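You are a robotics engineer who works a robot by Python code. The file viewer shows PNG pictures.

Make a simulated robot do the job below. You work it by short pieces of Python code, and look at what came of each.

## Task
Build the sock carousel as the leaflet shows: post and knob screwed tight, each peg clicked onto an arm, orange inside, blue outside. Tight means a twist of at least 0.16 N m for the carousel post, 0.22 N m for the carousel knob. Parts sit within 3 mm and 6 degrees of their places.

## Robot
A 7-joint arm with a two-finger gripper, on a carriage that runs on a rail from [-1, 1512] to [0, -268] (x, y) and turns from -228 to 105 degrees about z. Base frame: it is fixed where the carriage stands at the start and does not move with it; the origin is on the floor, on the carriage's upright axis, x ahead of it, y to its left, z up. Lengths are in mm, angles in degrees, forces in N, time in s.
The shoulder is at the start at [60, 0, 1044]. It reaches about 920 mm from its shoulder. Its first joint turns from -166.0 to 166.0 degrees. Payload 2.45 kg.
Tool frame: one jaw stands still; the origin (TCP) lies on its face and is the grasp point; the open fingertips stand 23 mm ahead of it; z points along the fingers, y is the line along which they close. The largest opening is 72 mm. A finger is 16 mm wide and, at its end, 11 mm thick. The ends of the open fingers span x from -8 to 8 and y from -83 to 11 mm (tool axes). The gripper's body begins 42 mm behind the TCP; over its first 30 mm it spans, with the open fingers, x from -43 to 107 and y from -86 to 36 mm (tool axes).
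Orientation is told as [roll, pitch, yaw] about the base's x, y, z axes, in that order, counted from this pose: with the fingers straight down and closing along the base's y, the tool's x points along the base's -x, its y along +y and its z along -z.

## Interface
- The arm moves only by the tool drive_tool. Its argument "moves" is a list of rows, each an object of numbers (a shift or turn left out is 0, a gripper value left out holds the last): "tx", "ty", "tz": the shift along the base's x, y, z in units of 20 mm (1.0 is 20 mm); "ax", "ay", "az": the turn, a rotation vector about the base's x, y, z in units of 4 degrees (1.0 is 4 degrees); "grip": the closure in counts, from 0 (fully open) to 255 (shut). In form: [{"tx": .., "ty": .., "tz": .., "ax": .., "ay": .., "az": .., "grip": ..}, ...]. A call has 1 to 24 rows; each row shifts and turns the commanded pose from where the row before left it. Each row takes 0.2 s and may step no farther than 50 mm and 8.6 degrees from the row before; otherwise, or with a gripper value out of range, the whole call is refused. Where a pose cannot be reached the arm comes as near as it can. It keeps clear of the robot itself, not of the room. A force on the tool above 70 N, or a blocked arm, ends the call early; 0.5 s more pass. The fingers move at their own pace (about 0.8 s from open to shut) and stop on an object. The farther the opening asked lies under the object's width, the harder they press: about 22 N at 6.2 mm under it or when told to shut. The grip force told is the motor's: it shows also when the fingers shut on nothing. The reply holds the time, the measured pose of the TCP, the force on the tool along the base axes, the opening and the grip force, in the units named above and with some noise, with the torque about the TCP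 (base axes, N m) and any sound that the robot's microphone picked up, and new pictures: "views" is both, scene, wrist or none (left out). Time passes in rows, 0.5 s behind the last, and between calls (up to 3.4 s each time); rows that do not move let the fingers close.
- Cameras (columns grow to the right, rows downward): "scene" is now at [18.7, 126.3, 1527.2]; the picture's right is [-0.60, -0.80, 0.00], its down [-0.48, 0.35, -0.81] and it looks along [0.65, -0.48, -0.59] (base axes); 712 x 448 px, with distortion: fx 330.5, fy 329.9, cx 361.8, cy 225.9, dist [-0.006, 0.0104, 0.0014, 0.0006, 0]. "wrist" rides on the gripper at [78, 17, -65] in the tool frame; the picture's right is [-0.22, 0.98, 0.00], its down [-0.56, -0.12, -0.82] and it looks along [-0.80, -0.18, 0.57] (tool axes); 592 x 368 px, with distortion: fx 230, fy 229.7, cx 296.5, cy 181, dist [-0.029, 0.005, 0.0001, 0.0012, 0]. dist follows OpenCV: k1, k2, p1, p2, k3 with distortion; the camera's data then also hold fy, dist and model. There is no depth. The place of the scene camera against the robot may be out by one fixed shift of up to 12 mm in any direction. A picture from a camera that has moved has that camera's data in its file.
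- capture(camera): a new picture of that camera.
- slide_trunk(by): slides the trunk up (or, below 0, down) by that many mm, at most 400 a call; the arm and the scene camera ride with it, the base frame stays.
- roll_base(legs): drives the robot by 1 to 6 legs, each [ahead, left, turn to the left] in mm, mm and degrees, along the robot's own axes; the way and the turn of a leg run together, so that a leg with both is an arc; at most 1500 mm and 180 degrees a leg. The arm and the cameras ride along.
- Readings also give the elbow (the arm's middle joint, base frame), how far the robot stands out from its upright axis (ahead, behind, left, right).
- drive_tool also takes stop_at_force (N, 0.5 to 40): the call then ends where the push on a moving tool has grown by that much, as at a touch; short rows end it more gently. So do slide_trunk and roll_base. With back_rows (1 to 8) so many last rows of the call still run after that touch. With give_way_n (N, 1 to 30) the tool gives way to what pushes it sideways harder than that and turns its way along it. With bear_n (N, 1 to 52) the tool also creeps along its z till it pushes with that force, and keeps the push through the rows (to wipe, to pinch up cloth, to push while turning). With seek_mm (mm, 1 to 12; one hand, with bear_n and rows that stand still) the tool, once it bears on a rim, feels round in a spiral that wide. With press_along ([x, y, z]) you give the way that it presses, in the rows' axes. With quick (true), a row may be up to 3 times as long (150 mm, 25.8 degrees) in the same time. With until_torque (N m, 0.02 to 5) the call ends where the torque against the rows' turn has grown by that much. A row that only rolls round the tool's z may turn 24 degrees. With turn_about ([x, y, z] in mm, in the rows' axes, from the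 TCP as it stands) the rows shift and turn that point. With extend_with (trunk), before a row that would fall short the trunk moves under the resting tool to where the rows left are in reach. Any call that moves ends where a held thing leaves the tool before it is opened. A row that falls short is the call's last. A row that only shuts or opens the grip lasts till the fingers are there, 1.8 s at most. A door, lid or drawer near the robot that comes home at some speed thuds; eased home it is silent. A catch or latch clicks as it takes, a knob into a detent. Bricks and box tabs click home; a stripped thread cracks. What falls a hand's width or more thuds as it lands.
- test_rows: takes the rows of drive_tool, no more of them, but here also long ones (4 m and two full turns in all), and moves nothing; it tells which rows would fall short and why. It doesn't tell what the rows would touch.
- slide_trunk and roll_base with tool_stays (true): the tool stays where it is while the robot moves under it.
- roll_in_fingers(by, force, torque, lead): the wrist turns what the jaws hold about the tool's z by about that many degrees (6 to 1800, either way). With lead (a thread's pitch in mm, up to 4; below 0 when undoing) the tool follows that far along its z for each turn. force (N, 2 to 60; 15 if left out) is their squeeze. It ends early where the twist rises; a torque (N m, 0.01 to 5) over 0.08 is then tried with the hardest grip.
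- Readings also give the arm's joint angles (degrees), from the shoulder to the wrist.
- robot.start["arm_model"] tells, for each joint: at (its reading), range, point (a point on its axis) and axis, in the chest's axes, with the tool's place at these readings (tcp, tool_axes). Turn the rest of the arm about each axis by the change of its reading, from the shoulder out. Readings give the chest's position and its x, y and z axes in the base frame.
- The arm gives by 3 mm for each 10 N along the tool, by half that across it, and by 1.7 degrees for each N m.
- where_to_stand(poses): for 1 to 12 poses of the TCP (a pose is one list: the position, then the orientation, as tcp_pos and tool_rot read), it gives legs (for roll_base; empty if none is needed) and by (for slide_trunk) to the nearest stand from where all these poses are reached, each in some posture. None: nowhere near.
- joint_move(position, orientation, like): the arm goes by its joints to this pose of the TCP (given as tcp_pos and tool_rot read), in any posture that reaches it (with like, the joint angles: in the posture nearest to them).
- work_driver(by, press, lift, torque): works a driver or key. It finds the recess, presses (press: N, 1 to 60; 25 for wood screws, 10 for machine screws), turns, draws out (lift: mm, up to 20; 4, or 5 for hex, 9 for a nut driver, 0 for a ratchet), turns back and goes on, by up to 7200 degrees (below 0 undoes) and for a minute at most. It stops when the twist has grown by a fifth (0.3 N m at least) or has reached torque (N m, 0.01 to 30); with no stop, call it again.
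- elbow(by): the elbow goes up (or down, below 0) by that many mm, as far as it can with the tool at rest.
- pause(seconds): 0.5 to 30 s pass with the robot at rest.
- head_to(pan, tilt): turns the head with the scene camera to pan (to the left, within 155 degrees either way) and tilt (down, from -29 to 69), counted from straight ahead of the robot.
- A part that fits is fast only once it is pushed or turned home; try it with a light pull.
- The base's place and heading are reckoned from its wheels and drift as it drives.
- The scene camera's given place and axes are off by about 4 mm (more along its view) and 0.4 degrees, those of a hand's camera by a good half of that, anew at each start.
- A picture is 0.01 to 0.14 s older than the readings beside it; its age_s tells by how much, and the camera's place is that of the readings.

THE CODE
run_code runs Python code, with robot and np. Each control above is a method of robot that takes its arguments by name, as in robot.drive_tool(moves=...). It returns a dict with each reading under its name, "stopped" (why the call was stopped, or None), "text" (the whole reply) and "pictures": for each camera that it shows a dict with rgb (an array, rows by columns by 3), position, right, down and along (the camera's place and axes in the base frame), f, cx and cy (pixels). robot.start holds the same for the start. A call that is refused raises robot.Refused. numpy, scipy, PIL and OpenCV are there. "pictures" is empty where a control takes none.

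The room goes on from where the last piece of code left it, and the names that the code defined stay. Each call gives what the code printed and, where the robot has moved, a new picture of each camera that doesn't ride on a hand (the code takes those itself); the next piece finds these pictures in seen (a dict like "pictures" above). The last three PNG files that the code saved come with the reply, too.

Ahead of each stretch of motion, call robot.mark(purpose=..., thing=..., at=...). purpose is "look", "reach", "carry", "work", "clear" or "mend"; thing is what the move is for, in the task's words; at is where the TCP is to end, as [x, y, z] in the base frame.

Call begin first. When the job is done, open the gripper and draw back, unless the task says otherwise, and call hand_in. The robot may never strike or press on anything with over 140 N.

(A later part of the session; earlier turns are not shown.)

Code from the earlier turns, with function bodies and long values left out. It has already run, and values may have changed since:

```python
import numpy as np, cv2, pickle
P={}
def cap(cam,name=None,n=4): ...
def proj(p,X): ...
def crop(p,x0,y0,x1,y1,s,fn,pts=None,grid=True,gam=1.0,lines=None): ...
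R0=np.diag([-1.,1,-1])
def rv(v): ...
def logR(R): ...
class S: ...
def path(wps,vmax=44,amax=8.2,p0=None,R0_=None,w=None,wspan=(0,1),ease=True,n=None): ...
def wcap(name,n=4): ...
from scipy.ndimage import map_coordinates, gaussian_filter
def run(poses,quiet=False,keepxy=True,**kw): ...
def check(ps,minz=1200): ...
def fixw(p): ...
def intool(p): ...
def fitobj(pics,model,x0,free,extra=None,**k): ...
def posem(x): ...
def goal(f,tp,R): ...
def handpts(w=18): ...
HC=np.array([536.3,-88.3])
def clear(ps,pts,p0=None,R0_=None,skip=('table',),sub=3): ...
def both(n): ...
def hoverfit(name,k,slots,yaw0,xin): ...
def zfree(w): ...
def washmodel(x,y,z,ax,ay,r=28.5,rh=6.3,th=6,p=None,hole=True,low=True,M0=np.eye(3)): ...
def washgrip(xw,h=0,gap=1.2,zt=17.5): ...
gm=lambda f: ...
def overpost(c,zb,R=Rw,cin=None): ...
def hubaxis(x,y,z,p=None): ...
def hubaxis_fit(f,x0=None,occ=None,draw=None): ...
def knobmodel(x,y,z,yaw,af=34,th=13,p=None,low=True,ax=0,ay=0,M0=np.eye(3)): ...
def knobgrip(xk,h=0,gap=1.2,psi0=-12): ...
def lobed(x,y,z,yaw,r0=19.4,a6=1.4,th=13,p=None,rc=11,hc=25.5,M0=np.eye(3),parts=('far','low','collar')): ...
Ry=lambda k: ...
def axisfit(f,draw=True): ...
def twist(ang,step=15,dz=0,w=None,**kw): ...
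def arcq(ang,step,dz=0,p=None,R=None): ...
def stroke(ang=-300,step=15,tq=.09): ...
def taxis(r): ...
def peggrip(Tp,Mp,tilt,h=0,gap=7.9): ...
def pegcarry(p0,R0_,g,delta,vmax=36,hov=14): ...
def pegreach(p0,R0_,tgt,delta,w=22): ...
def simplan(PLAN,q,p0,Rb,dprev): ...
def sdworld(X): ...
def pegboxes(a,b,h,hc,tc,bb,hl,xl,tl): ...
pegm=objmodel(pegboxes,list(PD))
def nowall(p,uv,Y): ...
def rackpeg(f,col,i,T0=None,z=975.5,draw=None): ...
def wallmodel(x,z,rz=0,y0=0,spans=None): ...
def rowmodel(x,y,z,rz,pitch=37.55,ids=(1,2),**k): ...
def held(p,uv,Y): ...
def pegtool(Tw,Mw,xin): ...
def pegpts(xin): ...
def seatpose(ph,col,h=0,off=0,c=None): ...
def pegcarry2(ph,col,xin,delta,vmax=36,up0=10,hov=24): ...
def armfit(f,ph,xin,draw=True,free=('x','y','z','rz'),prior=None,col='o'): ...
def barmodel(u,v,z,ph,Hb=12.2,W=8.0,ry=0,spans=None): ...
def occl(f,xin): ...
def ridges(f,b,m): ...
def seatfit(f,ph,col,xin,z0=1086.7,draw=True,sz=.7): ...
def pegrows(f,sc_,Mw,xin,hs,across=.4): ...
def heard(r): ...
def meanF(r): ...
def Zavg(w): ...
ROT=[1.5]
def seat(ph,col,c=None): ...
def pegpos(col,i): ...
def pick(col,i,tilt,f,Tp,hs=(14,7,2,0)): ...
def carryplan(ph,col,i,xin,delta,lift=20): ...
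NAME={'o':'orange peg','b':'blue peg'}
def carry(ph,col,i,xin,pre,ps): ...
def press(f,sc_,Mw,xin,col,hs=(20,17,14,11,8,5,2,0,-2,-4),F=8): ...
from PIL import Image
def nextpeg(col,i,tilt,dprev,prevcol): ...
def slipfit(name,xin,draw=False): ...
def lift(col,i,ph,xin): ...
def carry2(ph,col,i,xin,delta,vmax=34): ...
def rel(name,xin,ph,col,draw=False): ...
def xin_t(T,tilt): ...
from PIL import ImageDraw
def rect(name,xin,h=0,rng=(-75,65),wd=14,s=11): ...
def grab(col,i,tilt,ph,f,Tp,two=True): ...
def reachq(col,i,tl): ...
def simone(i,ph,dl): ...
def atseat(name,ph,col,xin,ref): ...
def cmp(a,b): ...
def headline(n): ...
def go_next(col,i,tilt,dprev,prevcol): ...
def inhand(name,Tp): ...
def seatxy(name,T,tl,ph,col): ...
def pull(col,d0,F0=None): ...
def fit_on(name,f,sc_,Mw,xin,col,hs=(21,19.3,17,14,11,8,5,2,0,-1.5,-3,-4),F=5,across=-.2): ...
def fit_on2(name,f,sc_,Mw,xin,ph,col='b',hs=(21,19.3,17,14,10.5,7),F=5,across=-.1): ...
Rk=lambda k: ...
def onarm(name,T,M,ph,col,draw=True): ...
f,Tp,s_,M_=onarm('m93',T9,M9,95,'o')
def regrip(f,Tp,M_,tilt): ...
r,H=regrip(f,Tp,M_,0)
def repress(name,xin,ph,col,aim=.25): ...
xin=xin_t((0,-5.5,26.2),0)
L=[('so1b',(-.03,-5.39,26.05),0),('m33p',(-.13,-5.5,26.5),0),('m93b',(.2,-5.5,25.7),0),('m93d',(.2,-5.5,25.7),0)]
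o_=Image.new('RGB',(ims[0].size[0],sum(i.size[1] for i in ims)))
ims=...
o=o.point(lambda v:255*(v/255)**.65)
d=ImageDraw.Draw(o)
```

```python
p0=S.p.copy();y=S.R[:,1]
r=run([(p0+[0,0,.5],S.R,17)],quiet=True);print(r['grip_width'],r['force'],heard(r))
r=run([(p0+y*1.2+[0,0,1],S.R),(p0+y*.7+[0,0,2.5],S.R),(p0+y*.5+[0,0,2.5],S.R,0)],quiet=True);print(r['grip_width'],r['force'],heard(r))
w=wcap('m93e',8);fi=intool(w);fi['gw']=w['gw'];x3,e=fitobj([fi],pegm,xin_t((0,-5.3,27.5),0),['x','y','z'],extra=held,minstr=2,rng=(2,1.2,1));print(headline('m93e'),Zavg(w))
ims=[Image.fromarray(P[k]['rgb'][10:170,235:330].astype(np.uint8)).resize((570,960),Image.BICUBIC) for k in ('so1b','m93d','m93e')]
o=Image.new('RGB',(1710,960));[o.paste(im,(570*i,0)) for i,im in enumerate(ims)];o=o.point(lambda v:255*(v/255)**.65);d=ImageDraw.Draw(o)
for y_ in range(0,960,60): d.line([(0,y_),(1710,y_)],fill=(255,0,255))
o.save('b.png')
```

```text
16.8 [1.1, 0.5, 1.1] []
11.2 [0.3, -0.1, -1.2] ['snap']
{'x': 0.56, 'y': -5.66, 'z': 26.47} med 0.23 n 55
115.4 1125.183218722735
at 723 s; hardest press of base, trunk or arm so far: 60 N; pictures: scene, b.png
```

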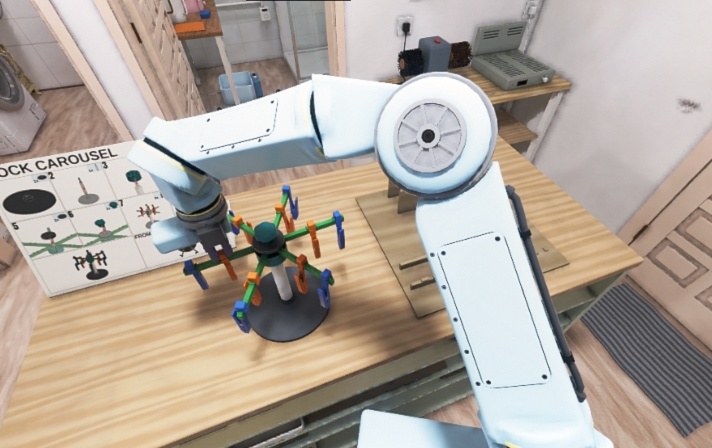

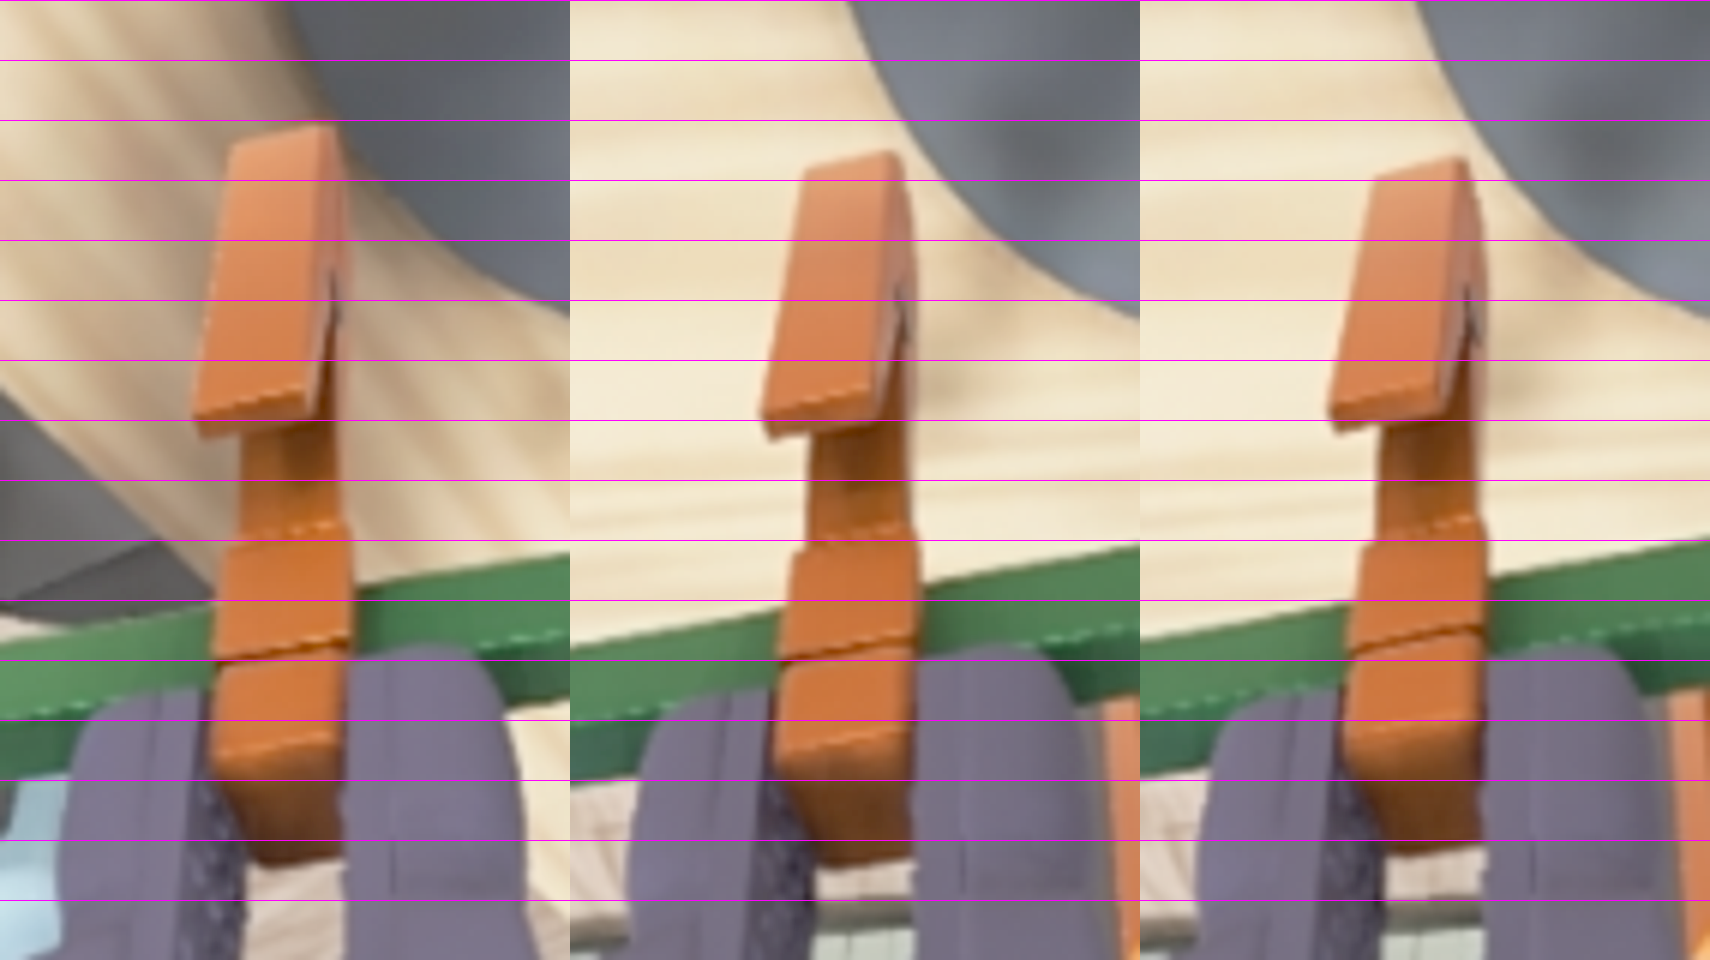

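```python
def press_pull(col,down=(1,2,2.6)):
    robot.mark(purpose='work',thing=NAME[col],at=[float(v) for v in S.p])
    pg=S.p.copy();r=run([(pg+[0,0,-h],S.R) for h in down],quiet=True);print('press',r['stopped'],r['force'],heard(r))
    if 'pop' in heard(r): return False
    h=-.5
    for it in range(6):
        r=run([((S.p+pg+[0,0,h])/2,S.R)]*(it==0)+[(pg+[0,0,h],S.R)]*3,quiet=True);F=(2*meanF(r)[2]+r['force'][2])/3;print('  at',round(h,2),'F',meanF(r),r['force'],heard(r))
        if heard(r): return False
        if F<-.7: return True
        h+=min(.8,max(.35,(F+1)/3.6))
    return False
def release(col,back=.7):
    pe=S.p+[0,0,-back];y=S.R[:,1]
    robot.mark(purpose='clear',thing=NAME[col],at=[float(v) for v in pe+y*3+[0,0,22]])
    r=run([(pe,S.R),(pe,S.R,20),(pe+y*1.5,S.R),(pe+y*3,S.R)],quiet=True);print('released',r['grip_width'],r['force'],heard(r));return r
ok=press_pull('o');print(ok)
if ok:
    r=release('o');w=wcap('m93f',8)
    ims=[Image.fromarray(P[k]['rgb'][10:170,235:330].astype(np.uint8)).resize((570,960),Image.BICUBIC) for k in ('so1b','m93e','m93f')]
    o=Image.new('RGB',(1710,960));[o.paste(im,(570*i,0)) for i,im in enumerate(ims)];o=o.point(lambda v:255*(v/255)**.65);d=ImageDraw.Draw(o)
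    for y_ in range(0,960,60): d.line([(0,y_),(1710,y_)],fill=(255,0,255))
    o.save('b.png')
```

```text
press None [0.4, 0.8, 4.4] []
  at -0.5 F [-0.11  1.92  0.39] [0.5, 1.2, 0.3] []
  at -0.12 F [-0.41  1.33  0.15] [-0.3, 1.6, -0.2] []
  at 0.23 F [ 0.12  0.94 -0.68] [0.3, 0.8, -0.1] []
  at 0.58 F [ 0.22  0.2  -0.39] [0.0, 0.5, 0.7] []
  at 0.93 F [ 0.27  1.19 -0.09] [0.4, 2.6, -0.7] []
  at 1.28 F [ 0.68  2.08 -1.15] [0.5, 1.5, -1.7] []
True
released 20.1 [0.4, -0.4, -0.1] []
at 730 s; hardest press of base, trunk or arm so far: 60 N; pictures: scene, b.png
```

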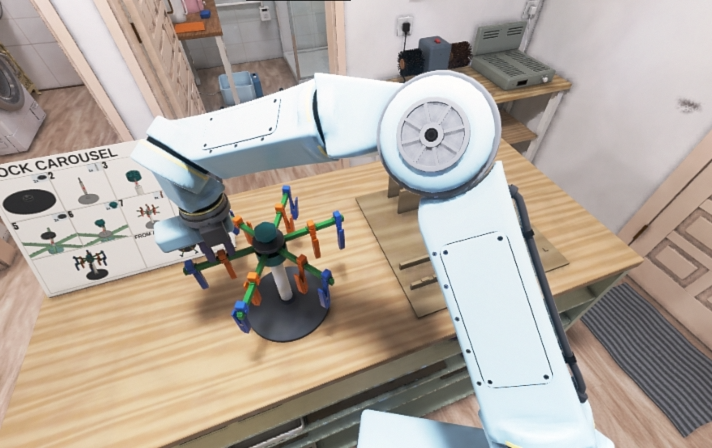

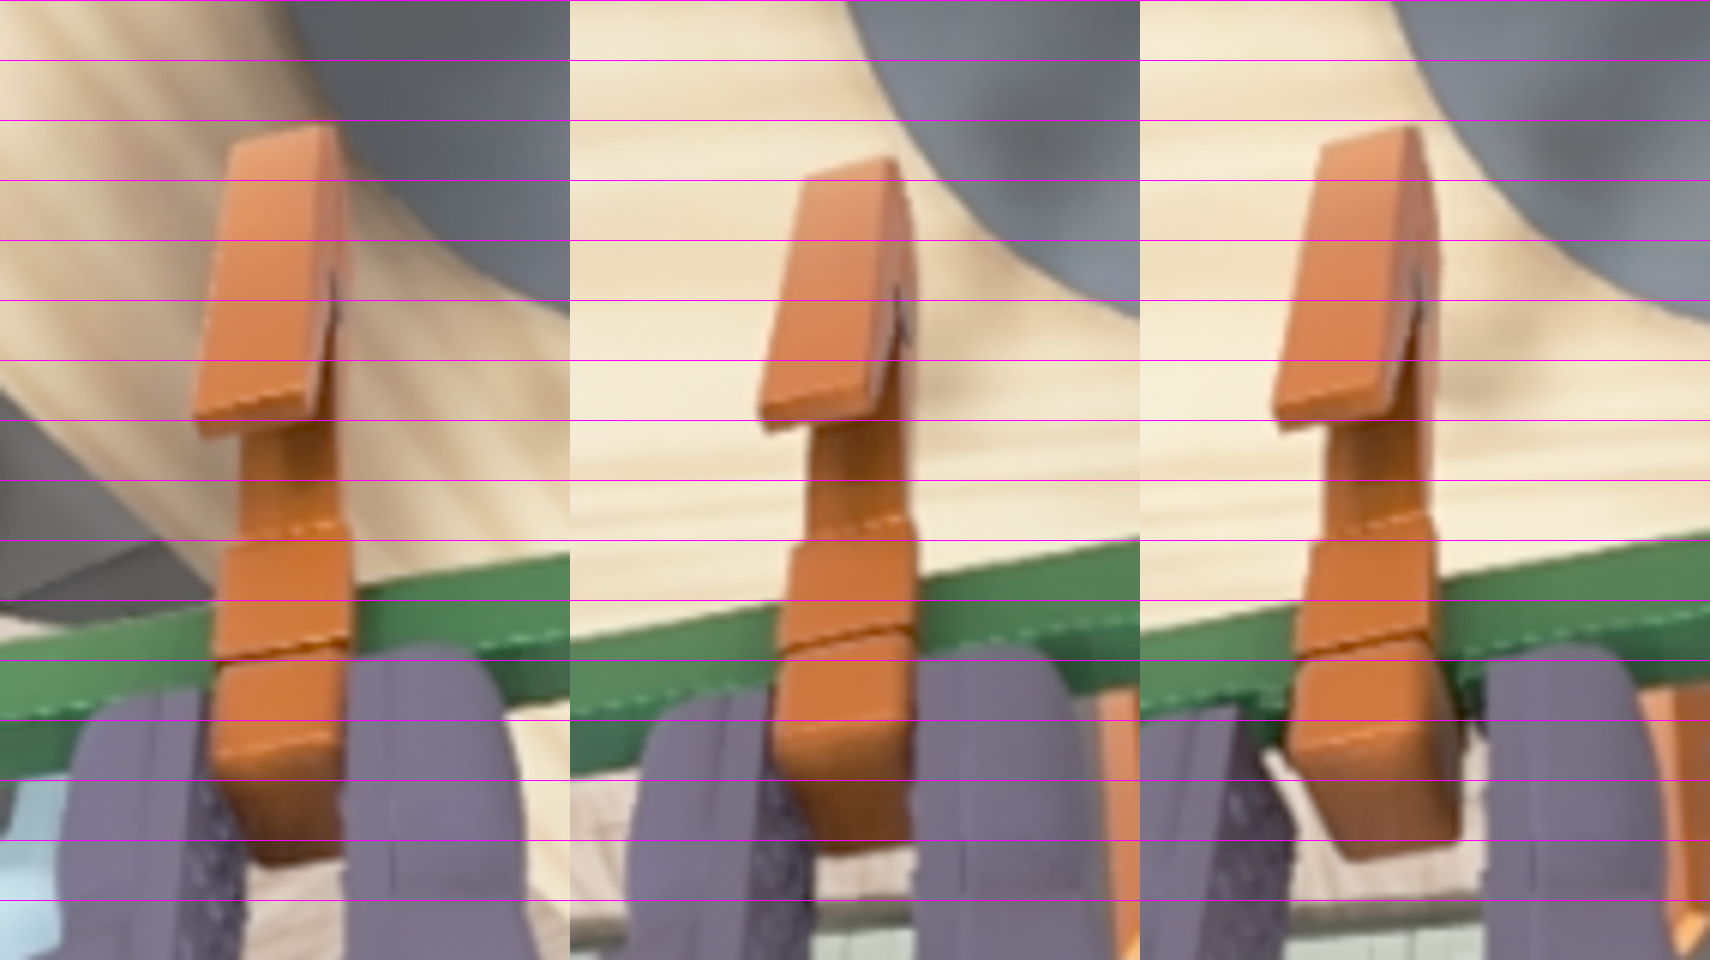

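```python
ROT[0]=1.7;T,M=seat(333,'b');T=T+M@[1.5,0,0];hv=peggrip(T,M,0,h=22,gap=8.2)
p0,Rb=S.p.copy(),S.R.copy();Rk=lambda k:rv(logR(hv[1]@(rv([0,0,-120])@Rb).T)*k)@rv([0,0,-120*k])@Rb
mid=np.r_[HC+rv([0,0,34])[:2,:2]@[105,0],1168]
pre=[(p0+[0,0,5],Rb),(p0+[0,0,14],Rb),(p0+[0,0,25],Rb)]
ps=path([(p0+[4,0,34],Rk(.06)),(mid,Rk(.5)),(hv[0]+[0,5,9],Rk(.93)),hv],vmax=38,p0=pre[-1][0],R0_=Rb)
assert check(pre+ps,1150) and clear(ps,handpts(21),*pre[-1][:2])>8
robot.mark(purpose='mend',thing='blue peg',at=[float(v) for v in hv[0]-[0,0,21]])
r=run(pre+ps,quiet=True);print(r['stopped'],heard(r),r['grip_width'])
f,Tp,s_,M_=onarm('m333b',T,M,334.5,'b')
```

```text
rows 19 end q [-27.  44.  32.  65. -49.  91. -63.] | margins [128.  71.  92.  56. 104.  64.  17.] | min|j6| 84.0 | elbow z 1356.0 | err 0.0
clear {'hub': (39.9, 0), 'knob': (38.0, 0), 'arm34': (44.9, 9), 'arm94': (31.8, 0), 'arm334': (24.0, 15), 'ono93': (21.6, 0), 'ono33': (34.5, 5), 'ono333': (29.7, 15), 'onb93': (29.3, 0), 'onb33': (34.9, 8), 'onb333': (13.7, 15)}
None [] 20.1
{'x': 659.83, 'y': -145.89} med 0.16 n 68
{'u': 2.07, 'v': 0.18, 'z': 1086.43, 'ph': 334.9, 'Hb': 11.6} Hb fit 11.74 ridges [0.]
  peg in seat frame (across, inward, up) [ 0.07 -0.23  0.3 ] [ 0.  -0.  -0.2]
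at 734 s; hardest press of base, trunk or arm so far: 60 N; pictures: scene, a.png
```

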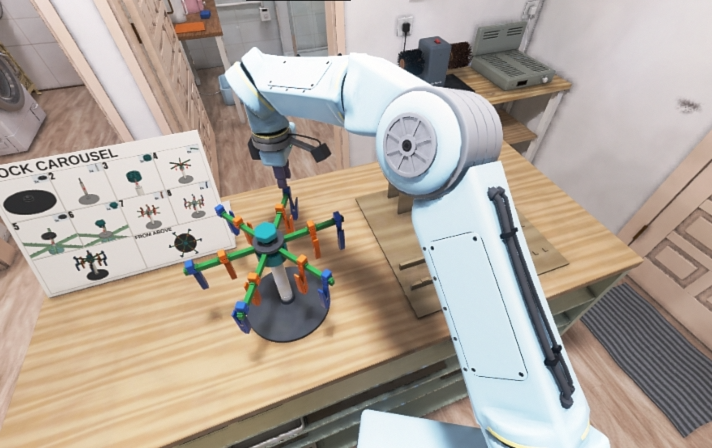

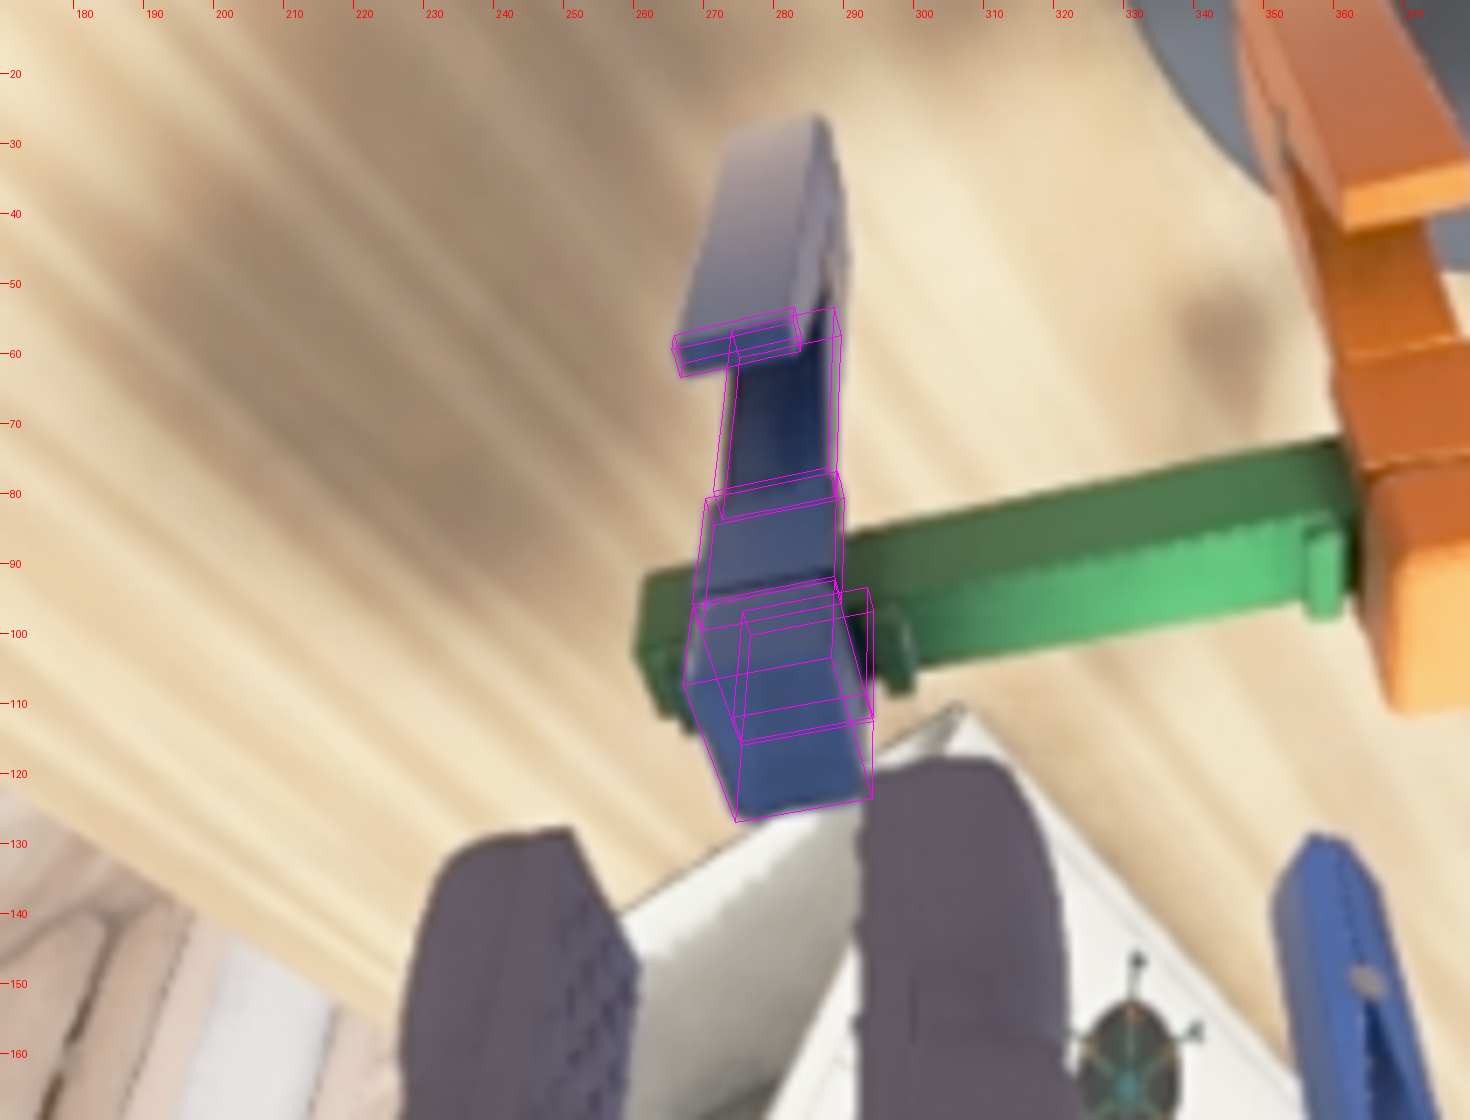

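```python
ps=[goal(f,*peggrip(Tp,M_@rv([0,0,-90]),0,h=h,gap=g)) for h,g in ((13,7.6),(7,7.2),(3.5,6.8),(1.7,6.5))]
r=run(ps,quiet=True,stop_at_force=3);print(r['stopped'],r['force'],heard(r))
if not r['stopped']:
    r=run([(S.p,S.R,0)],quiet=True);print('closed',r['grip_width'],r['force'],heard(r));H=heard(r)
    robot.mark(purpose='work',thing='blue peg',at=[float(v) for v in S.p-[0,0,3]])
    pg=S.p.copy();r=run([(pg+[0,0,-h],S.R) for h in (1,2,3,4,5)],quiet=True,stop_at_force=4.5);print('press',r['stopped'],r['force'],heard(r),S.p-pg)
    w=wcap('m333c',8);print(headline('m333c'));o=rel('m333c',xin_t((0,-5.3,27.5),0),333.5,'b',True)
```

```text
None [-0.7, -0.5, 0.2] []
closed 11.0 [0.1, 0.7, 0.5] []
press None [1.2, 0.2, 4.4] ['snap'] [ 0.  0. -5.]
115.2
m333c in hand [-0.19 -5.54 27.5 ]
{'u': 2.03, 'v': -0.42, 'z': 1087.35, 'ph': 333.97, 'Hb': 11.6} Hb fit 11.6 ridges [-0.]
  peg in seat frame (across, inward, up) [ 2.33  0.38 -2.59] [-0.3 -0.2  0.9]
at 738 s; hardest press of base, trunk or arm so far: 60 N; pictures: scene, a.png
```

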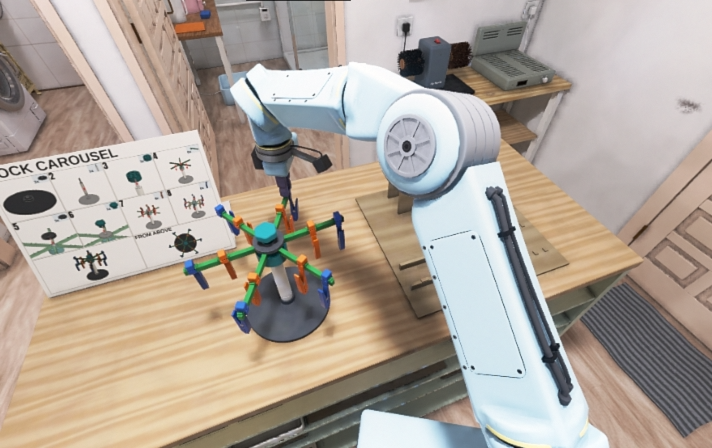

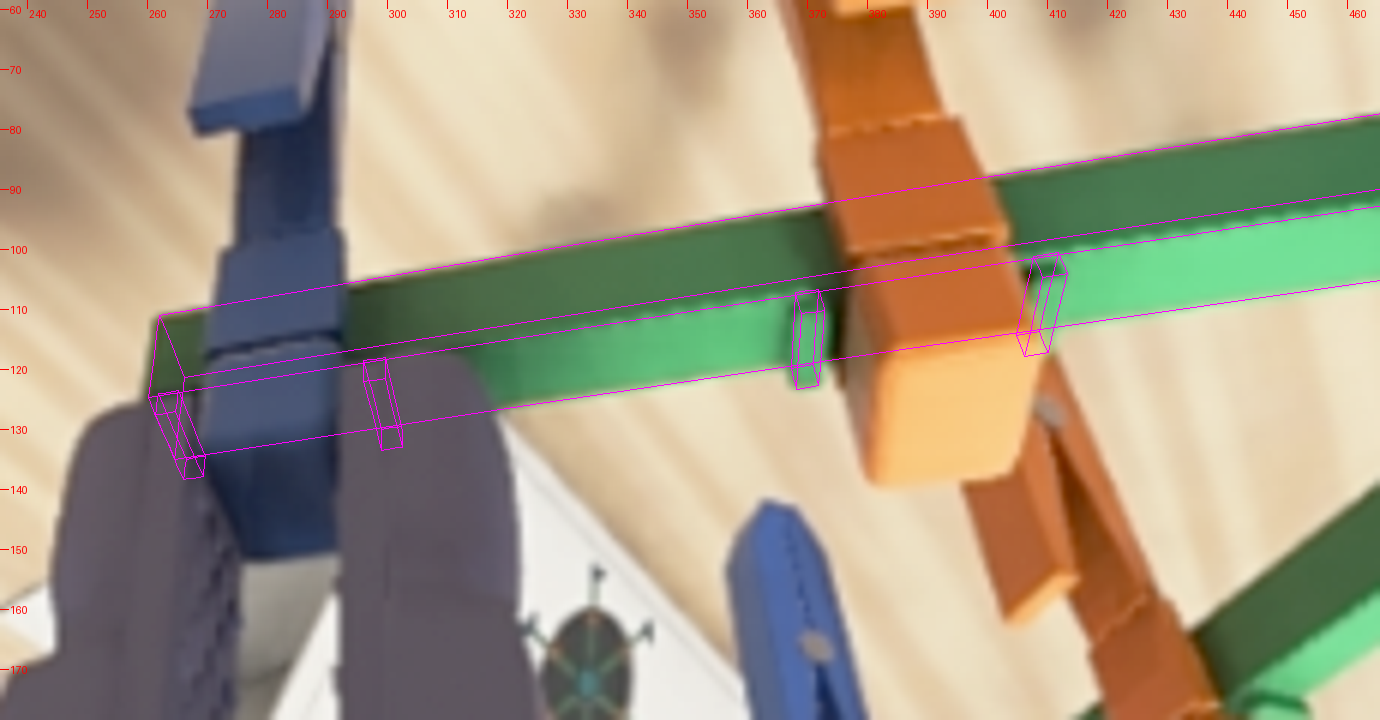

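```python
robot.mark(purpose='work',thing='blue peg',at=[float(v) for v in pg+[0,0,.5]])
h=-.4;ok=False
for it in range(6):
    r=run([((S.p+pg+[0,0,h])/2,S.R)]*(it==0)+[(pg+[0,0,h],S.R)]*3,quiet=True);F=(2*meanF(r)[2]+r['force'][2])/3;print('  at',round(h,2),'F',meanF(r),r['force'],heard(r))
    if heard(r): break
    if F<-.7: ok=True;break
    h+=min(.9,max(.45,(F+1)/2))
print(ok)
if ok:
    r=release('b',back=1.0);w=wcap('m333d',8)
    ims=[Image.fromarray(P[k]['rgb'][10:170,235:330].astype(np.uint8)).resize((570,960),Image.BICUBIC) for k in ('m93f','m333c','m333d')]
    o=Image.new('RGB',(1710,960));[o.paste(im,(570*i,0)) for i,im in enumerate(ims)];o=o.point(lambda v:255*(v/255)**.65);d=ImageDraw.Draw(o)
    for y_ in range(0,960,60): d.line([(0,y_),(1710,y_)],fill=(255,0,255))
    o.save('b.png')
```

```text
at -0.4 F [-0.64  0.2   0.05] [0.6, 0.0, -0.2] []
  at 0.08 F [-0.47  0.7   0.26] [-0.4, 1.1, -0.2] []
  at 0.64 F [-0.27  1.15  0.02] [0.0, 0.0, 0.3] []
  at 1.19 F [-0.98  0.66  0.33] [-0.6, 1.5, 0.6] []
  at 1.9 F [-1.07  0.81 -0.73] [-1.1, -0.1, 0.0] []
  at 2.35 F [-0.12  0.29 -0.6 ] [-0.2, 2.0, -1.8] []
True
released 19.9 [0.4, -0.2, -0.2] []
at 744 s; hardest press of base, trunk or arm so far: 60 N; pictures: scene, b.png
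```

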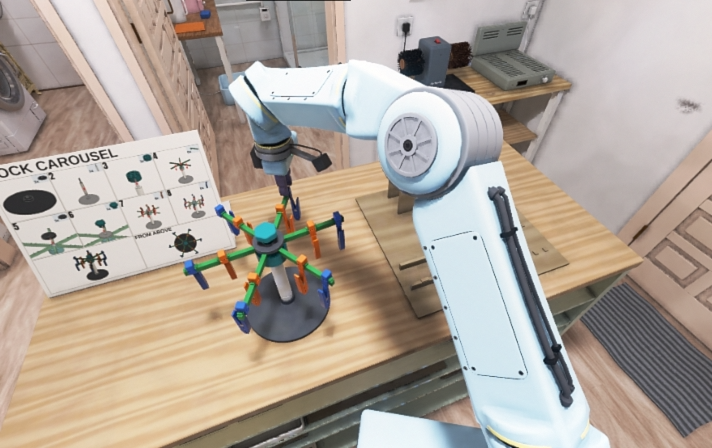

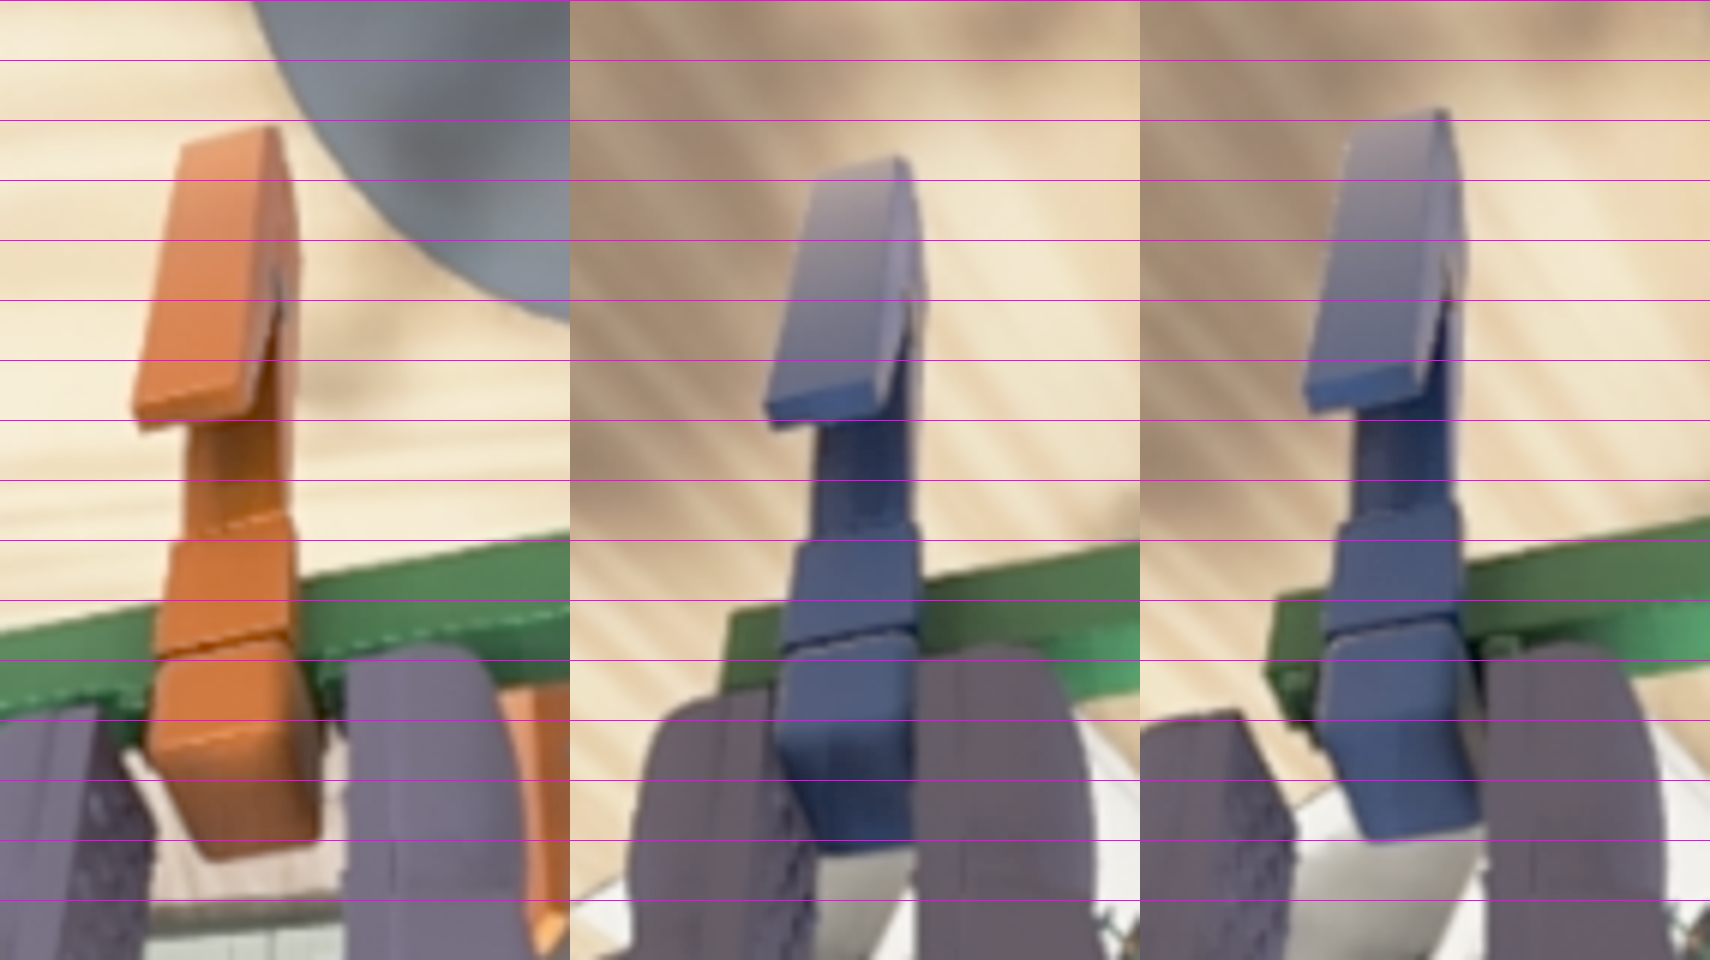

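```python
p0,Rb=S.p.copy(),S.R.copy();y=Rb[:,1];p1=p0+y*1.8
Rf=rv([0,0,75])@R0;pf=np.array([580.,-270,1270])
pre=[(p1+[0,0,1],Rb),(p1+[0,0,7],Rb),(p1+[0,0,20],Rb)]
ps=path([(p1+[0,-4,50],Rb),(np.r_[p1[:2]*.6+pf[:2]*.4,1235],rv(logR(Rf@Rb.T)*.5)@Rb),(pf,Rf)],p0=pre[-1][0],R0_=Rb,vmax=38)
n=len(ps);ps=[q if i<1 else (q[0],q[1],20+52*min(1,i/(n-2))) for i,q in enumerate(ps)]
assert check(pre+ps,1150) and clear(ps[1:],handpts(72),*ps[0][:2])>10
robot.mark(purpose='clear',thing='blue peg',at=[float(v) for v in pf])
r=run(pre+ps,quiet=True);print(r['stopped'],heard(r),r['grip_width'],r['tcp_pos'])
w=wcap('fin2',8);crop(w,250,0,560,220,5,'a.png',gam=.8);s=cap('scene','sfin2',8);crop(s,170,170,370,350,7,'b.png',gam=.8)
print([(l['text'].split('\n')[0][7:],heard(l)) for l in S.log if heard(l)][-6:])
```

```text
rows 10 end q [-10.  27.  34.  74. -46. 100. -92.] | margins [137.  74. 113.  60. 114.  63.  80.] | min|j6| 86.0 | elbow z 1373.0 | err 0.0
clear {'onb333': (42.6, 0)}
None [] 72.2 [579.6, -270.3, 1271.6]
[('700.2', ['snap']), ('700.8', ['pop']), ('704.3', ['snap']), ('708.2', ['pop']), ('722.5', ['snap']), ('737.8', ['snap'])]
at 747 s; hardest press of base, trunk or arm so far: 60 N; pictures: scene, a.png, b.png
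```

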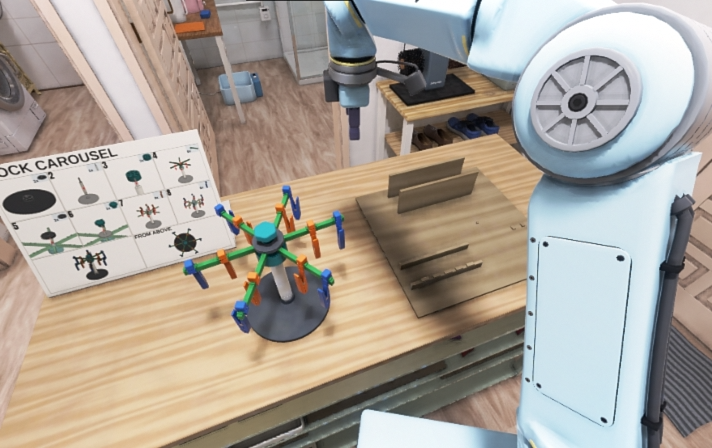

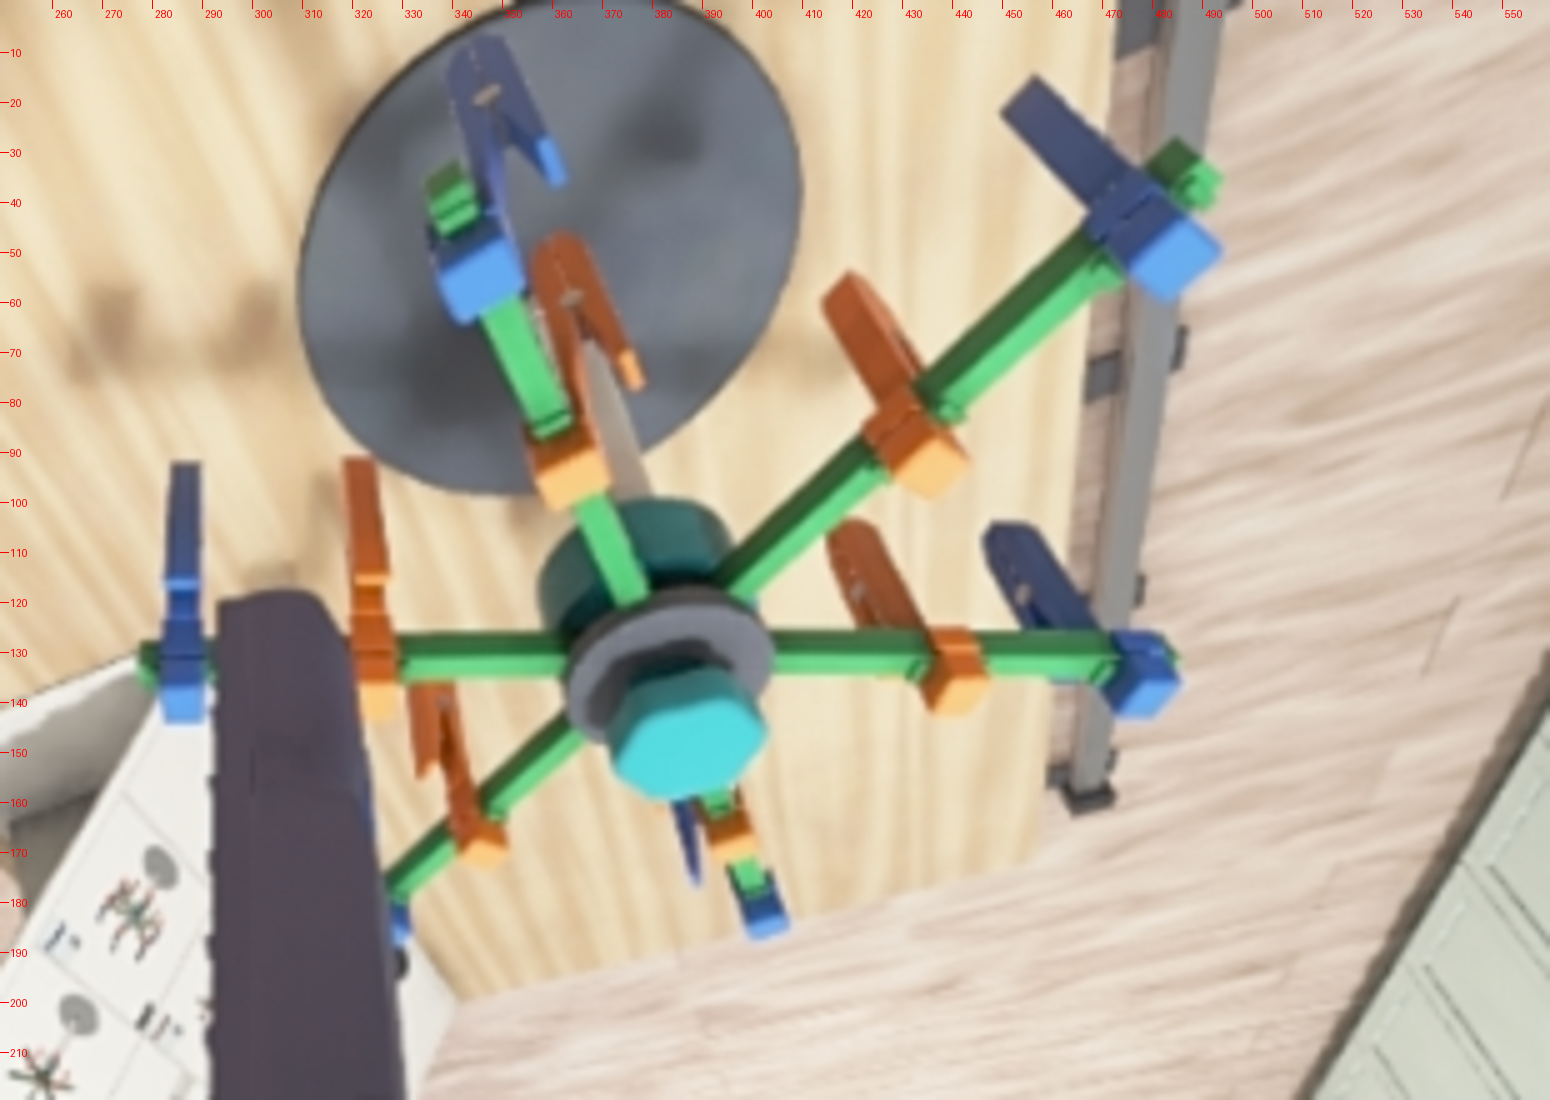

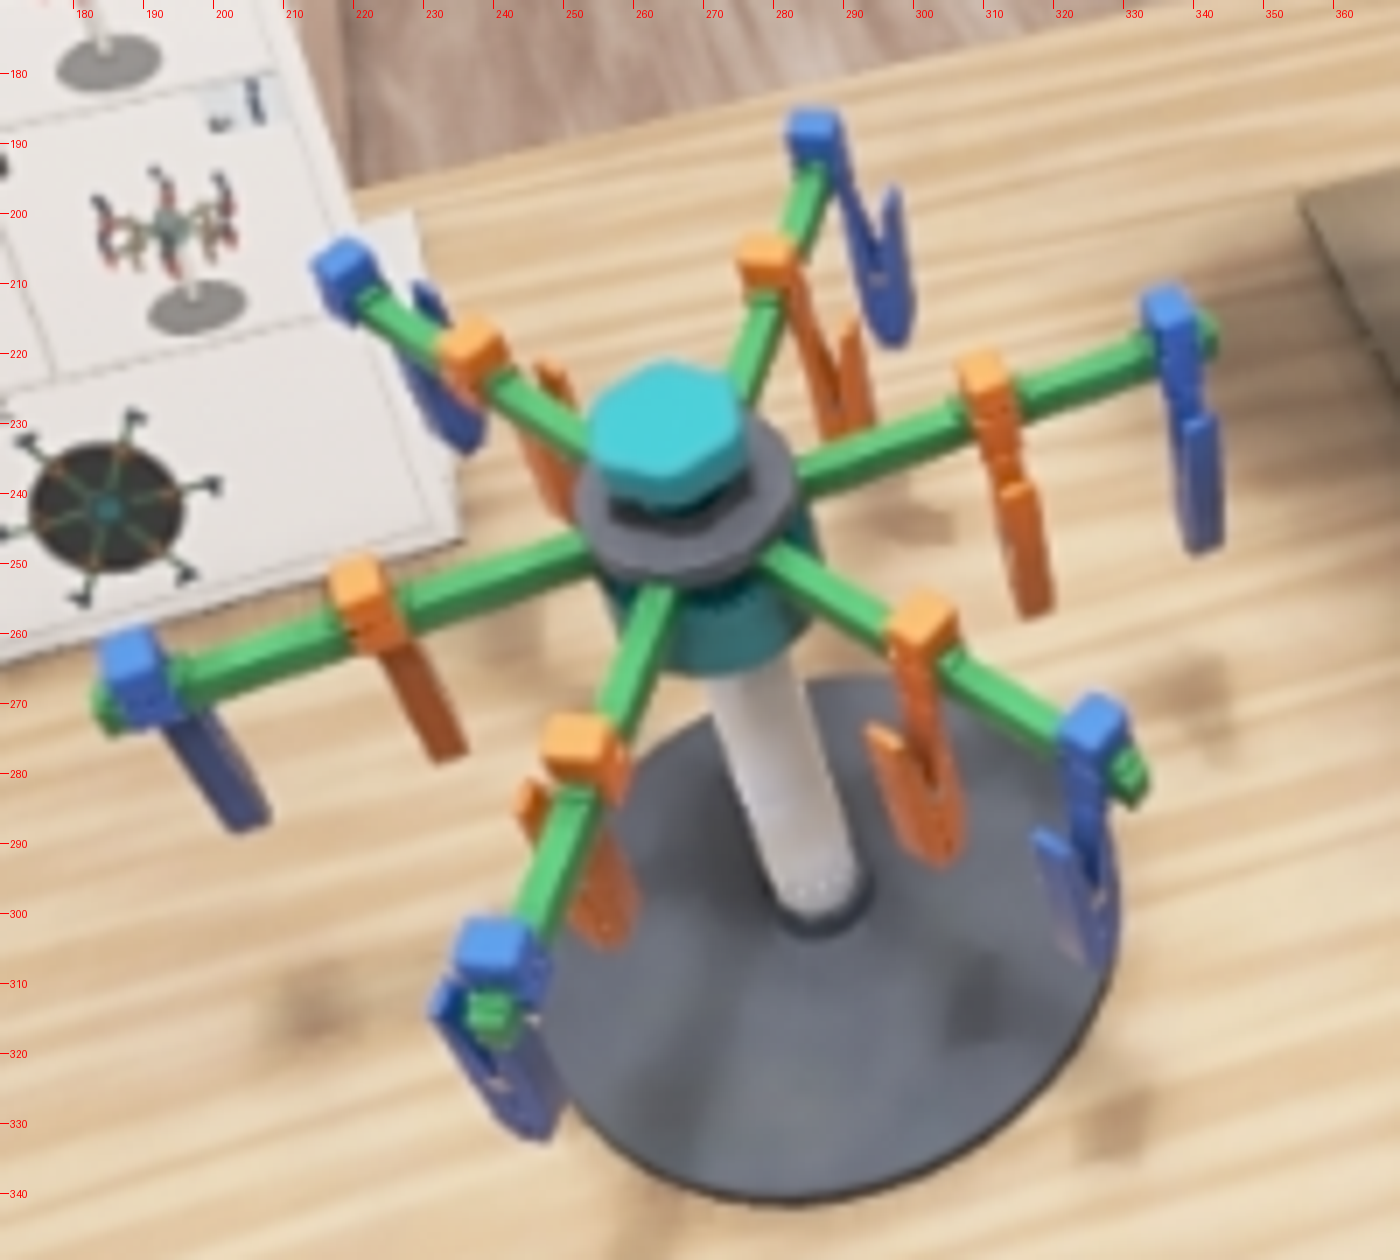

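```python
import cv2
from scipy.optimize import minimize
print([k for k in P if P[k]['rgb'].shape[0]==448][-14:])
def siderect(p,ph,r,face,s=7):
    M=rv([0,0,ph]);Mw=M@rv([0,0,90]);T=np.r_[HC+[.3,-.3],1098.8]+M@[r,0,0]
    xx,zz=np.meshgrid(np.arange(-28,14,1/s),np.arange(16,-95,-1/s));X=np.c_[xx.ravel(),np.full(xx.size,face),zz.ravel()]@Mw.T+T;uv=proj(p,X)
    im=np.stack([map_coordinates(p['rgb'][...,c].astype(float),[uv[:,1],uv[:,0]],order=3).reshape(xx.shape) for c in range(3)],2)
    im=Image.fromarray((255*np.clip(im/255,0,1)**.7).astype(np.uint8));d=ImageDraw.Draw(im)
    for x in (-20,-10,0): d.line([((x+28)*s,0),((x+28)*s,999)],fill=(255,0,255))
    for z in range(0,-91,-10): d.line([(0,(16-z)*s),(25,(16-z)*s)],fill=(255,0,0));d.text((27,(16-z)*s-5),str(z),fill=(255,0,0))
    return im
F2=fixw(P['fin2']);ims=[siderect(F2,275,134,-5.5),siderect(F2,275,81,-5.5),siderect(fixw(P['m93']),153,81,-5.5),siderect(fixw(P['sb4']),275,134,-5.5),siderect(fixw(P['sb4']),275,81,-5.5)]
o_=Image.new('RGB',(sum(i.size[0] for i in ims),ims[0].size[1]));[o_.paste(im,(im.size[0]*i,0)) for i,im in enumerate(ims)];o_.save('a.png')
```

```text
['s74', 's77', 's79', 's82', 's85', 's87', 's90', 's96', 's99', 's100', 's33', 's213', 'sfin', 'sfin2']
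at 747 s; hardest press of base, trunk or arm so far: 60 N; pictures: a.png
```

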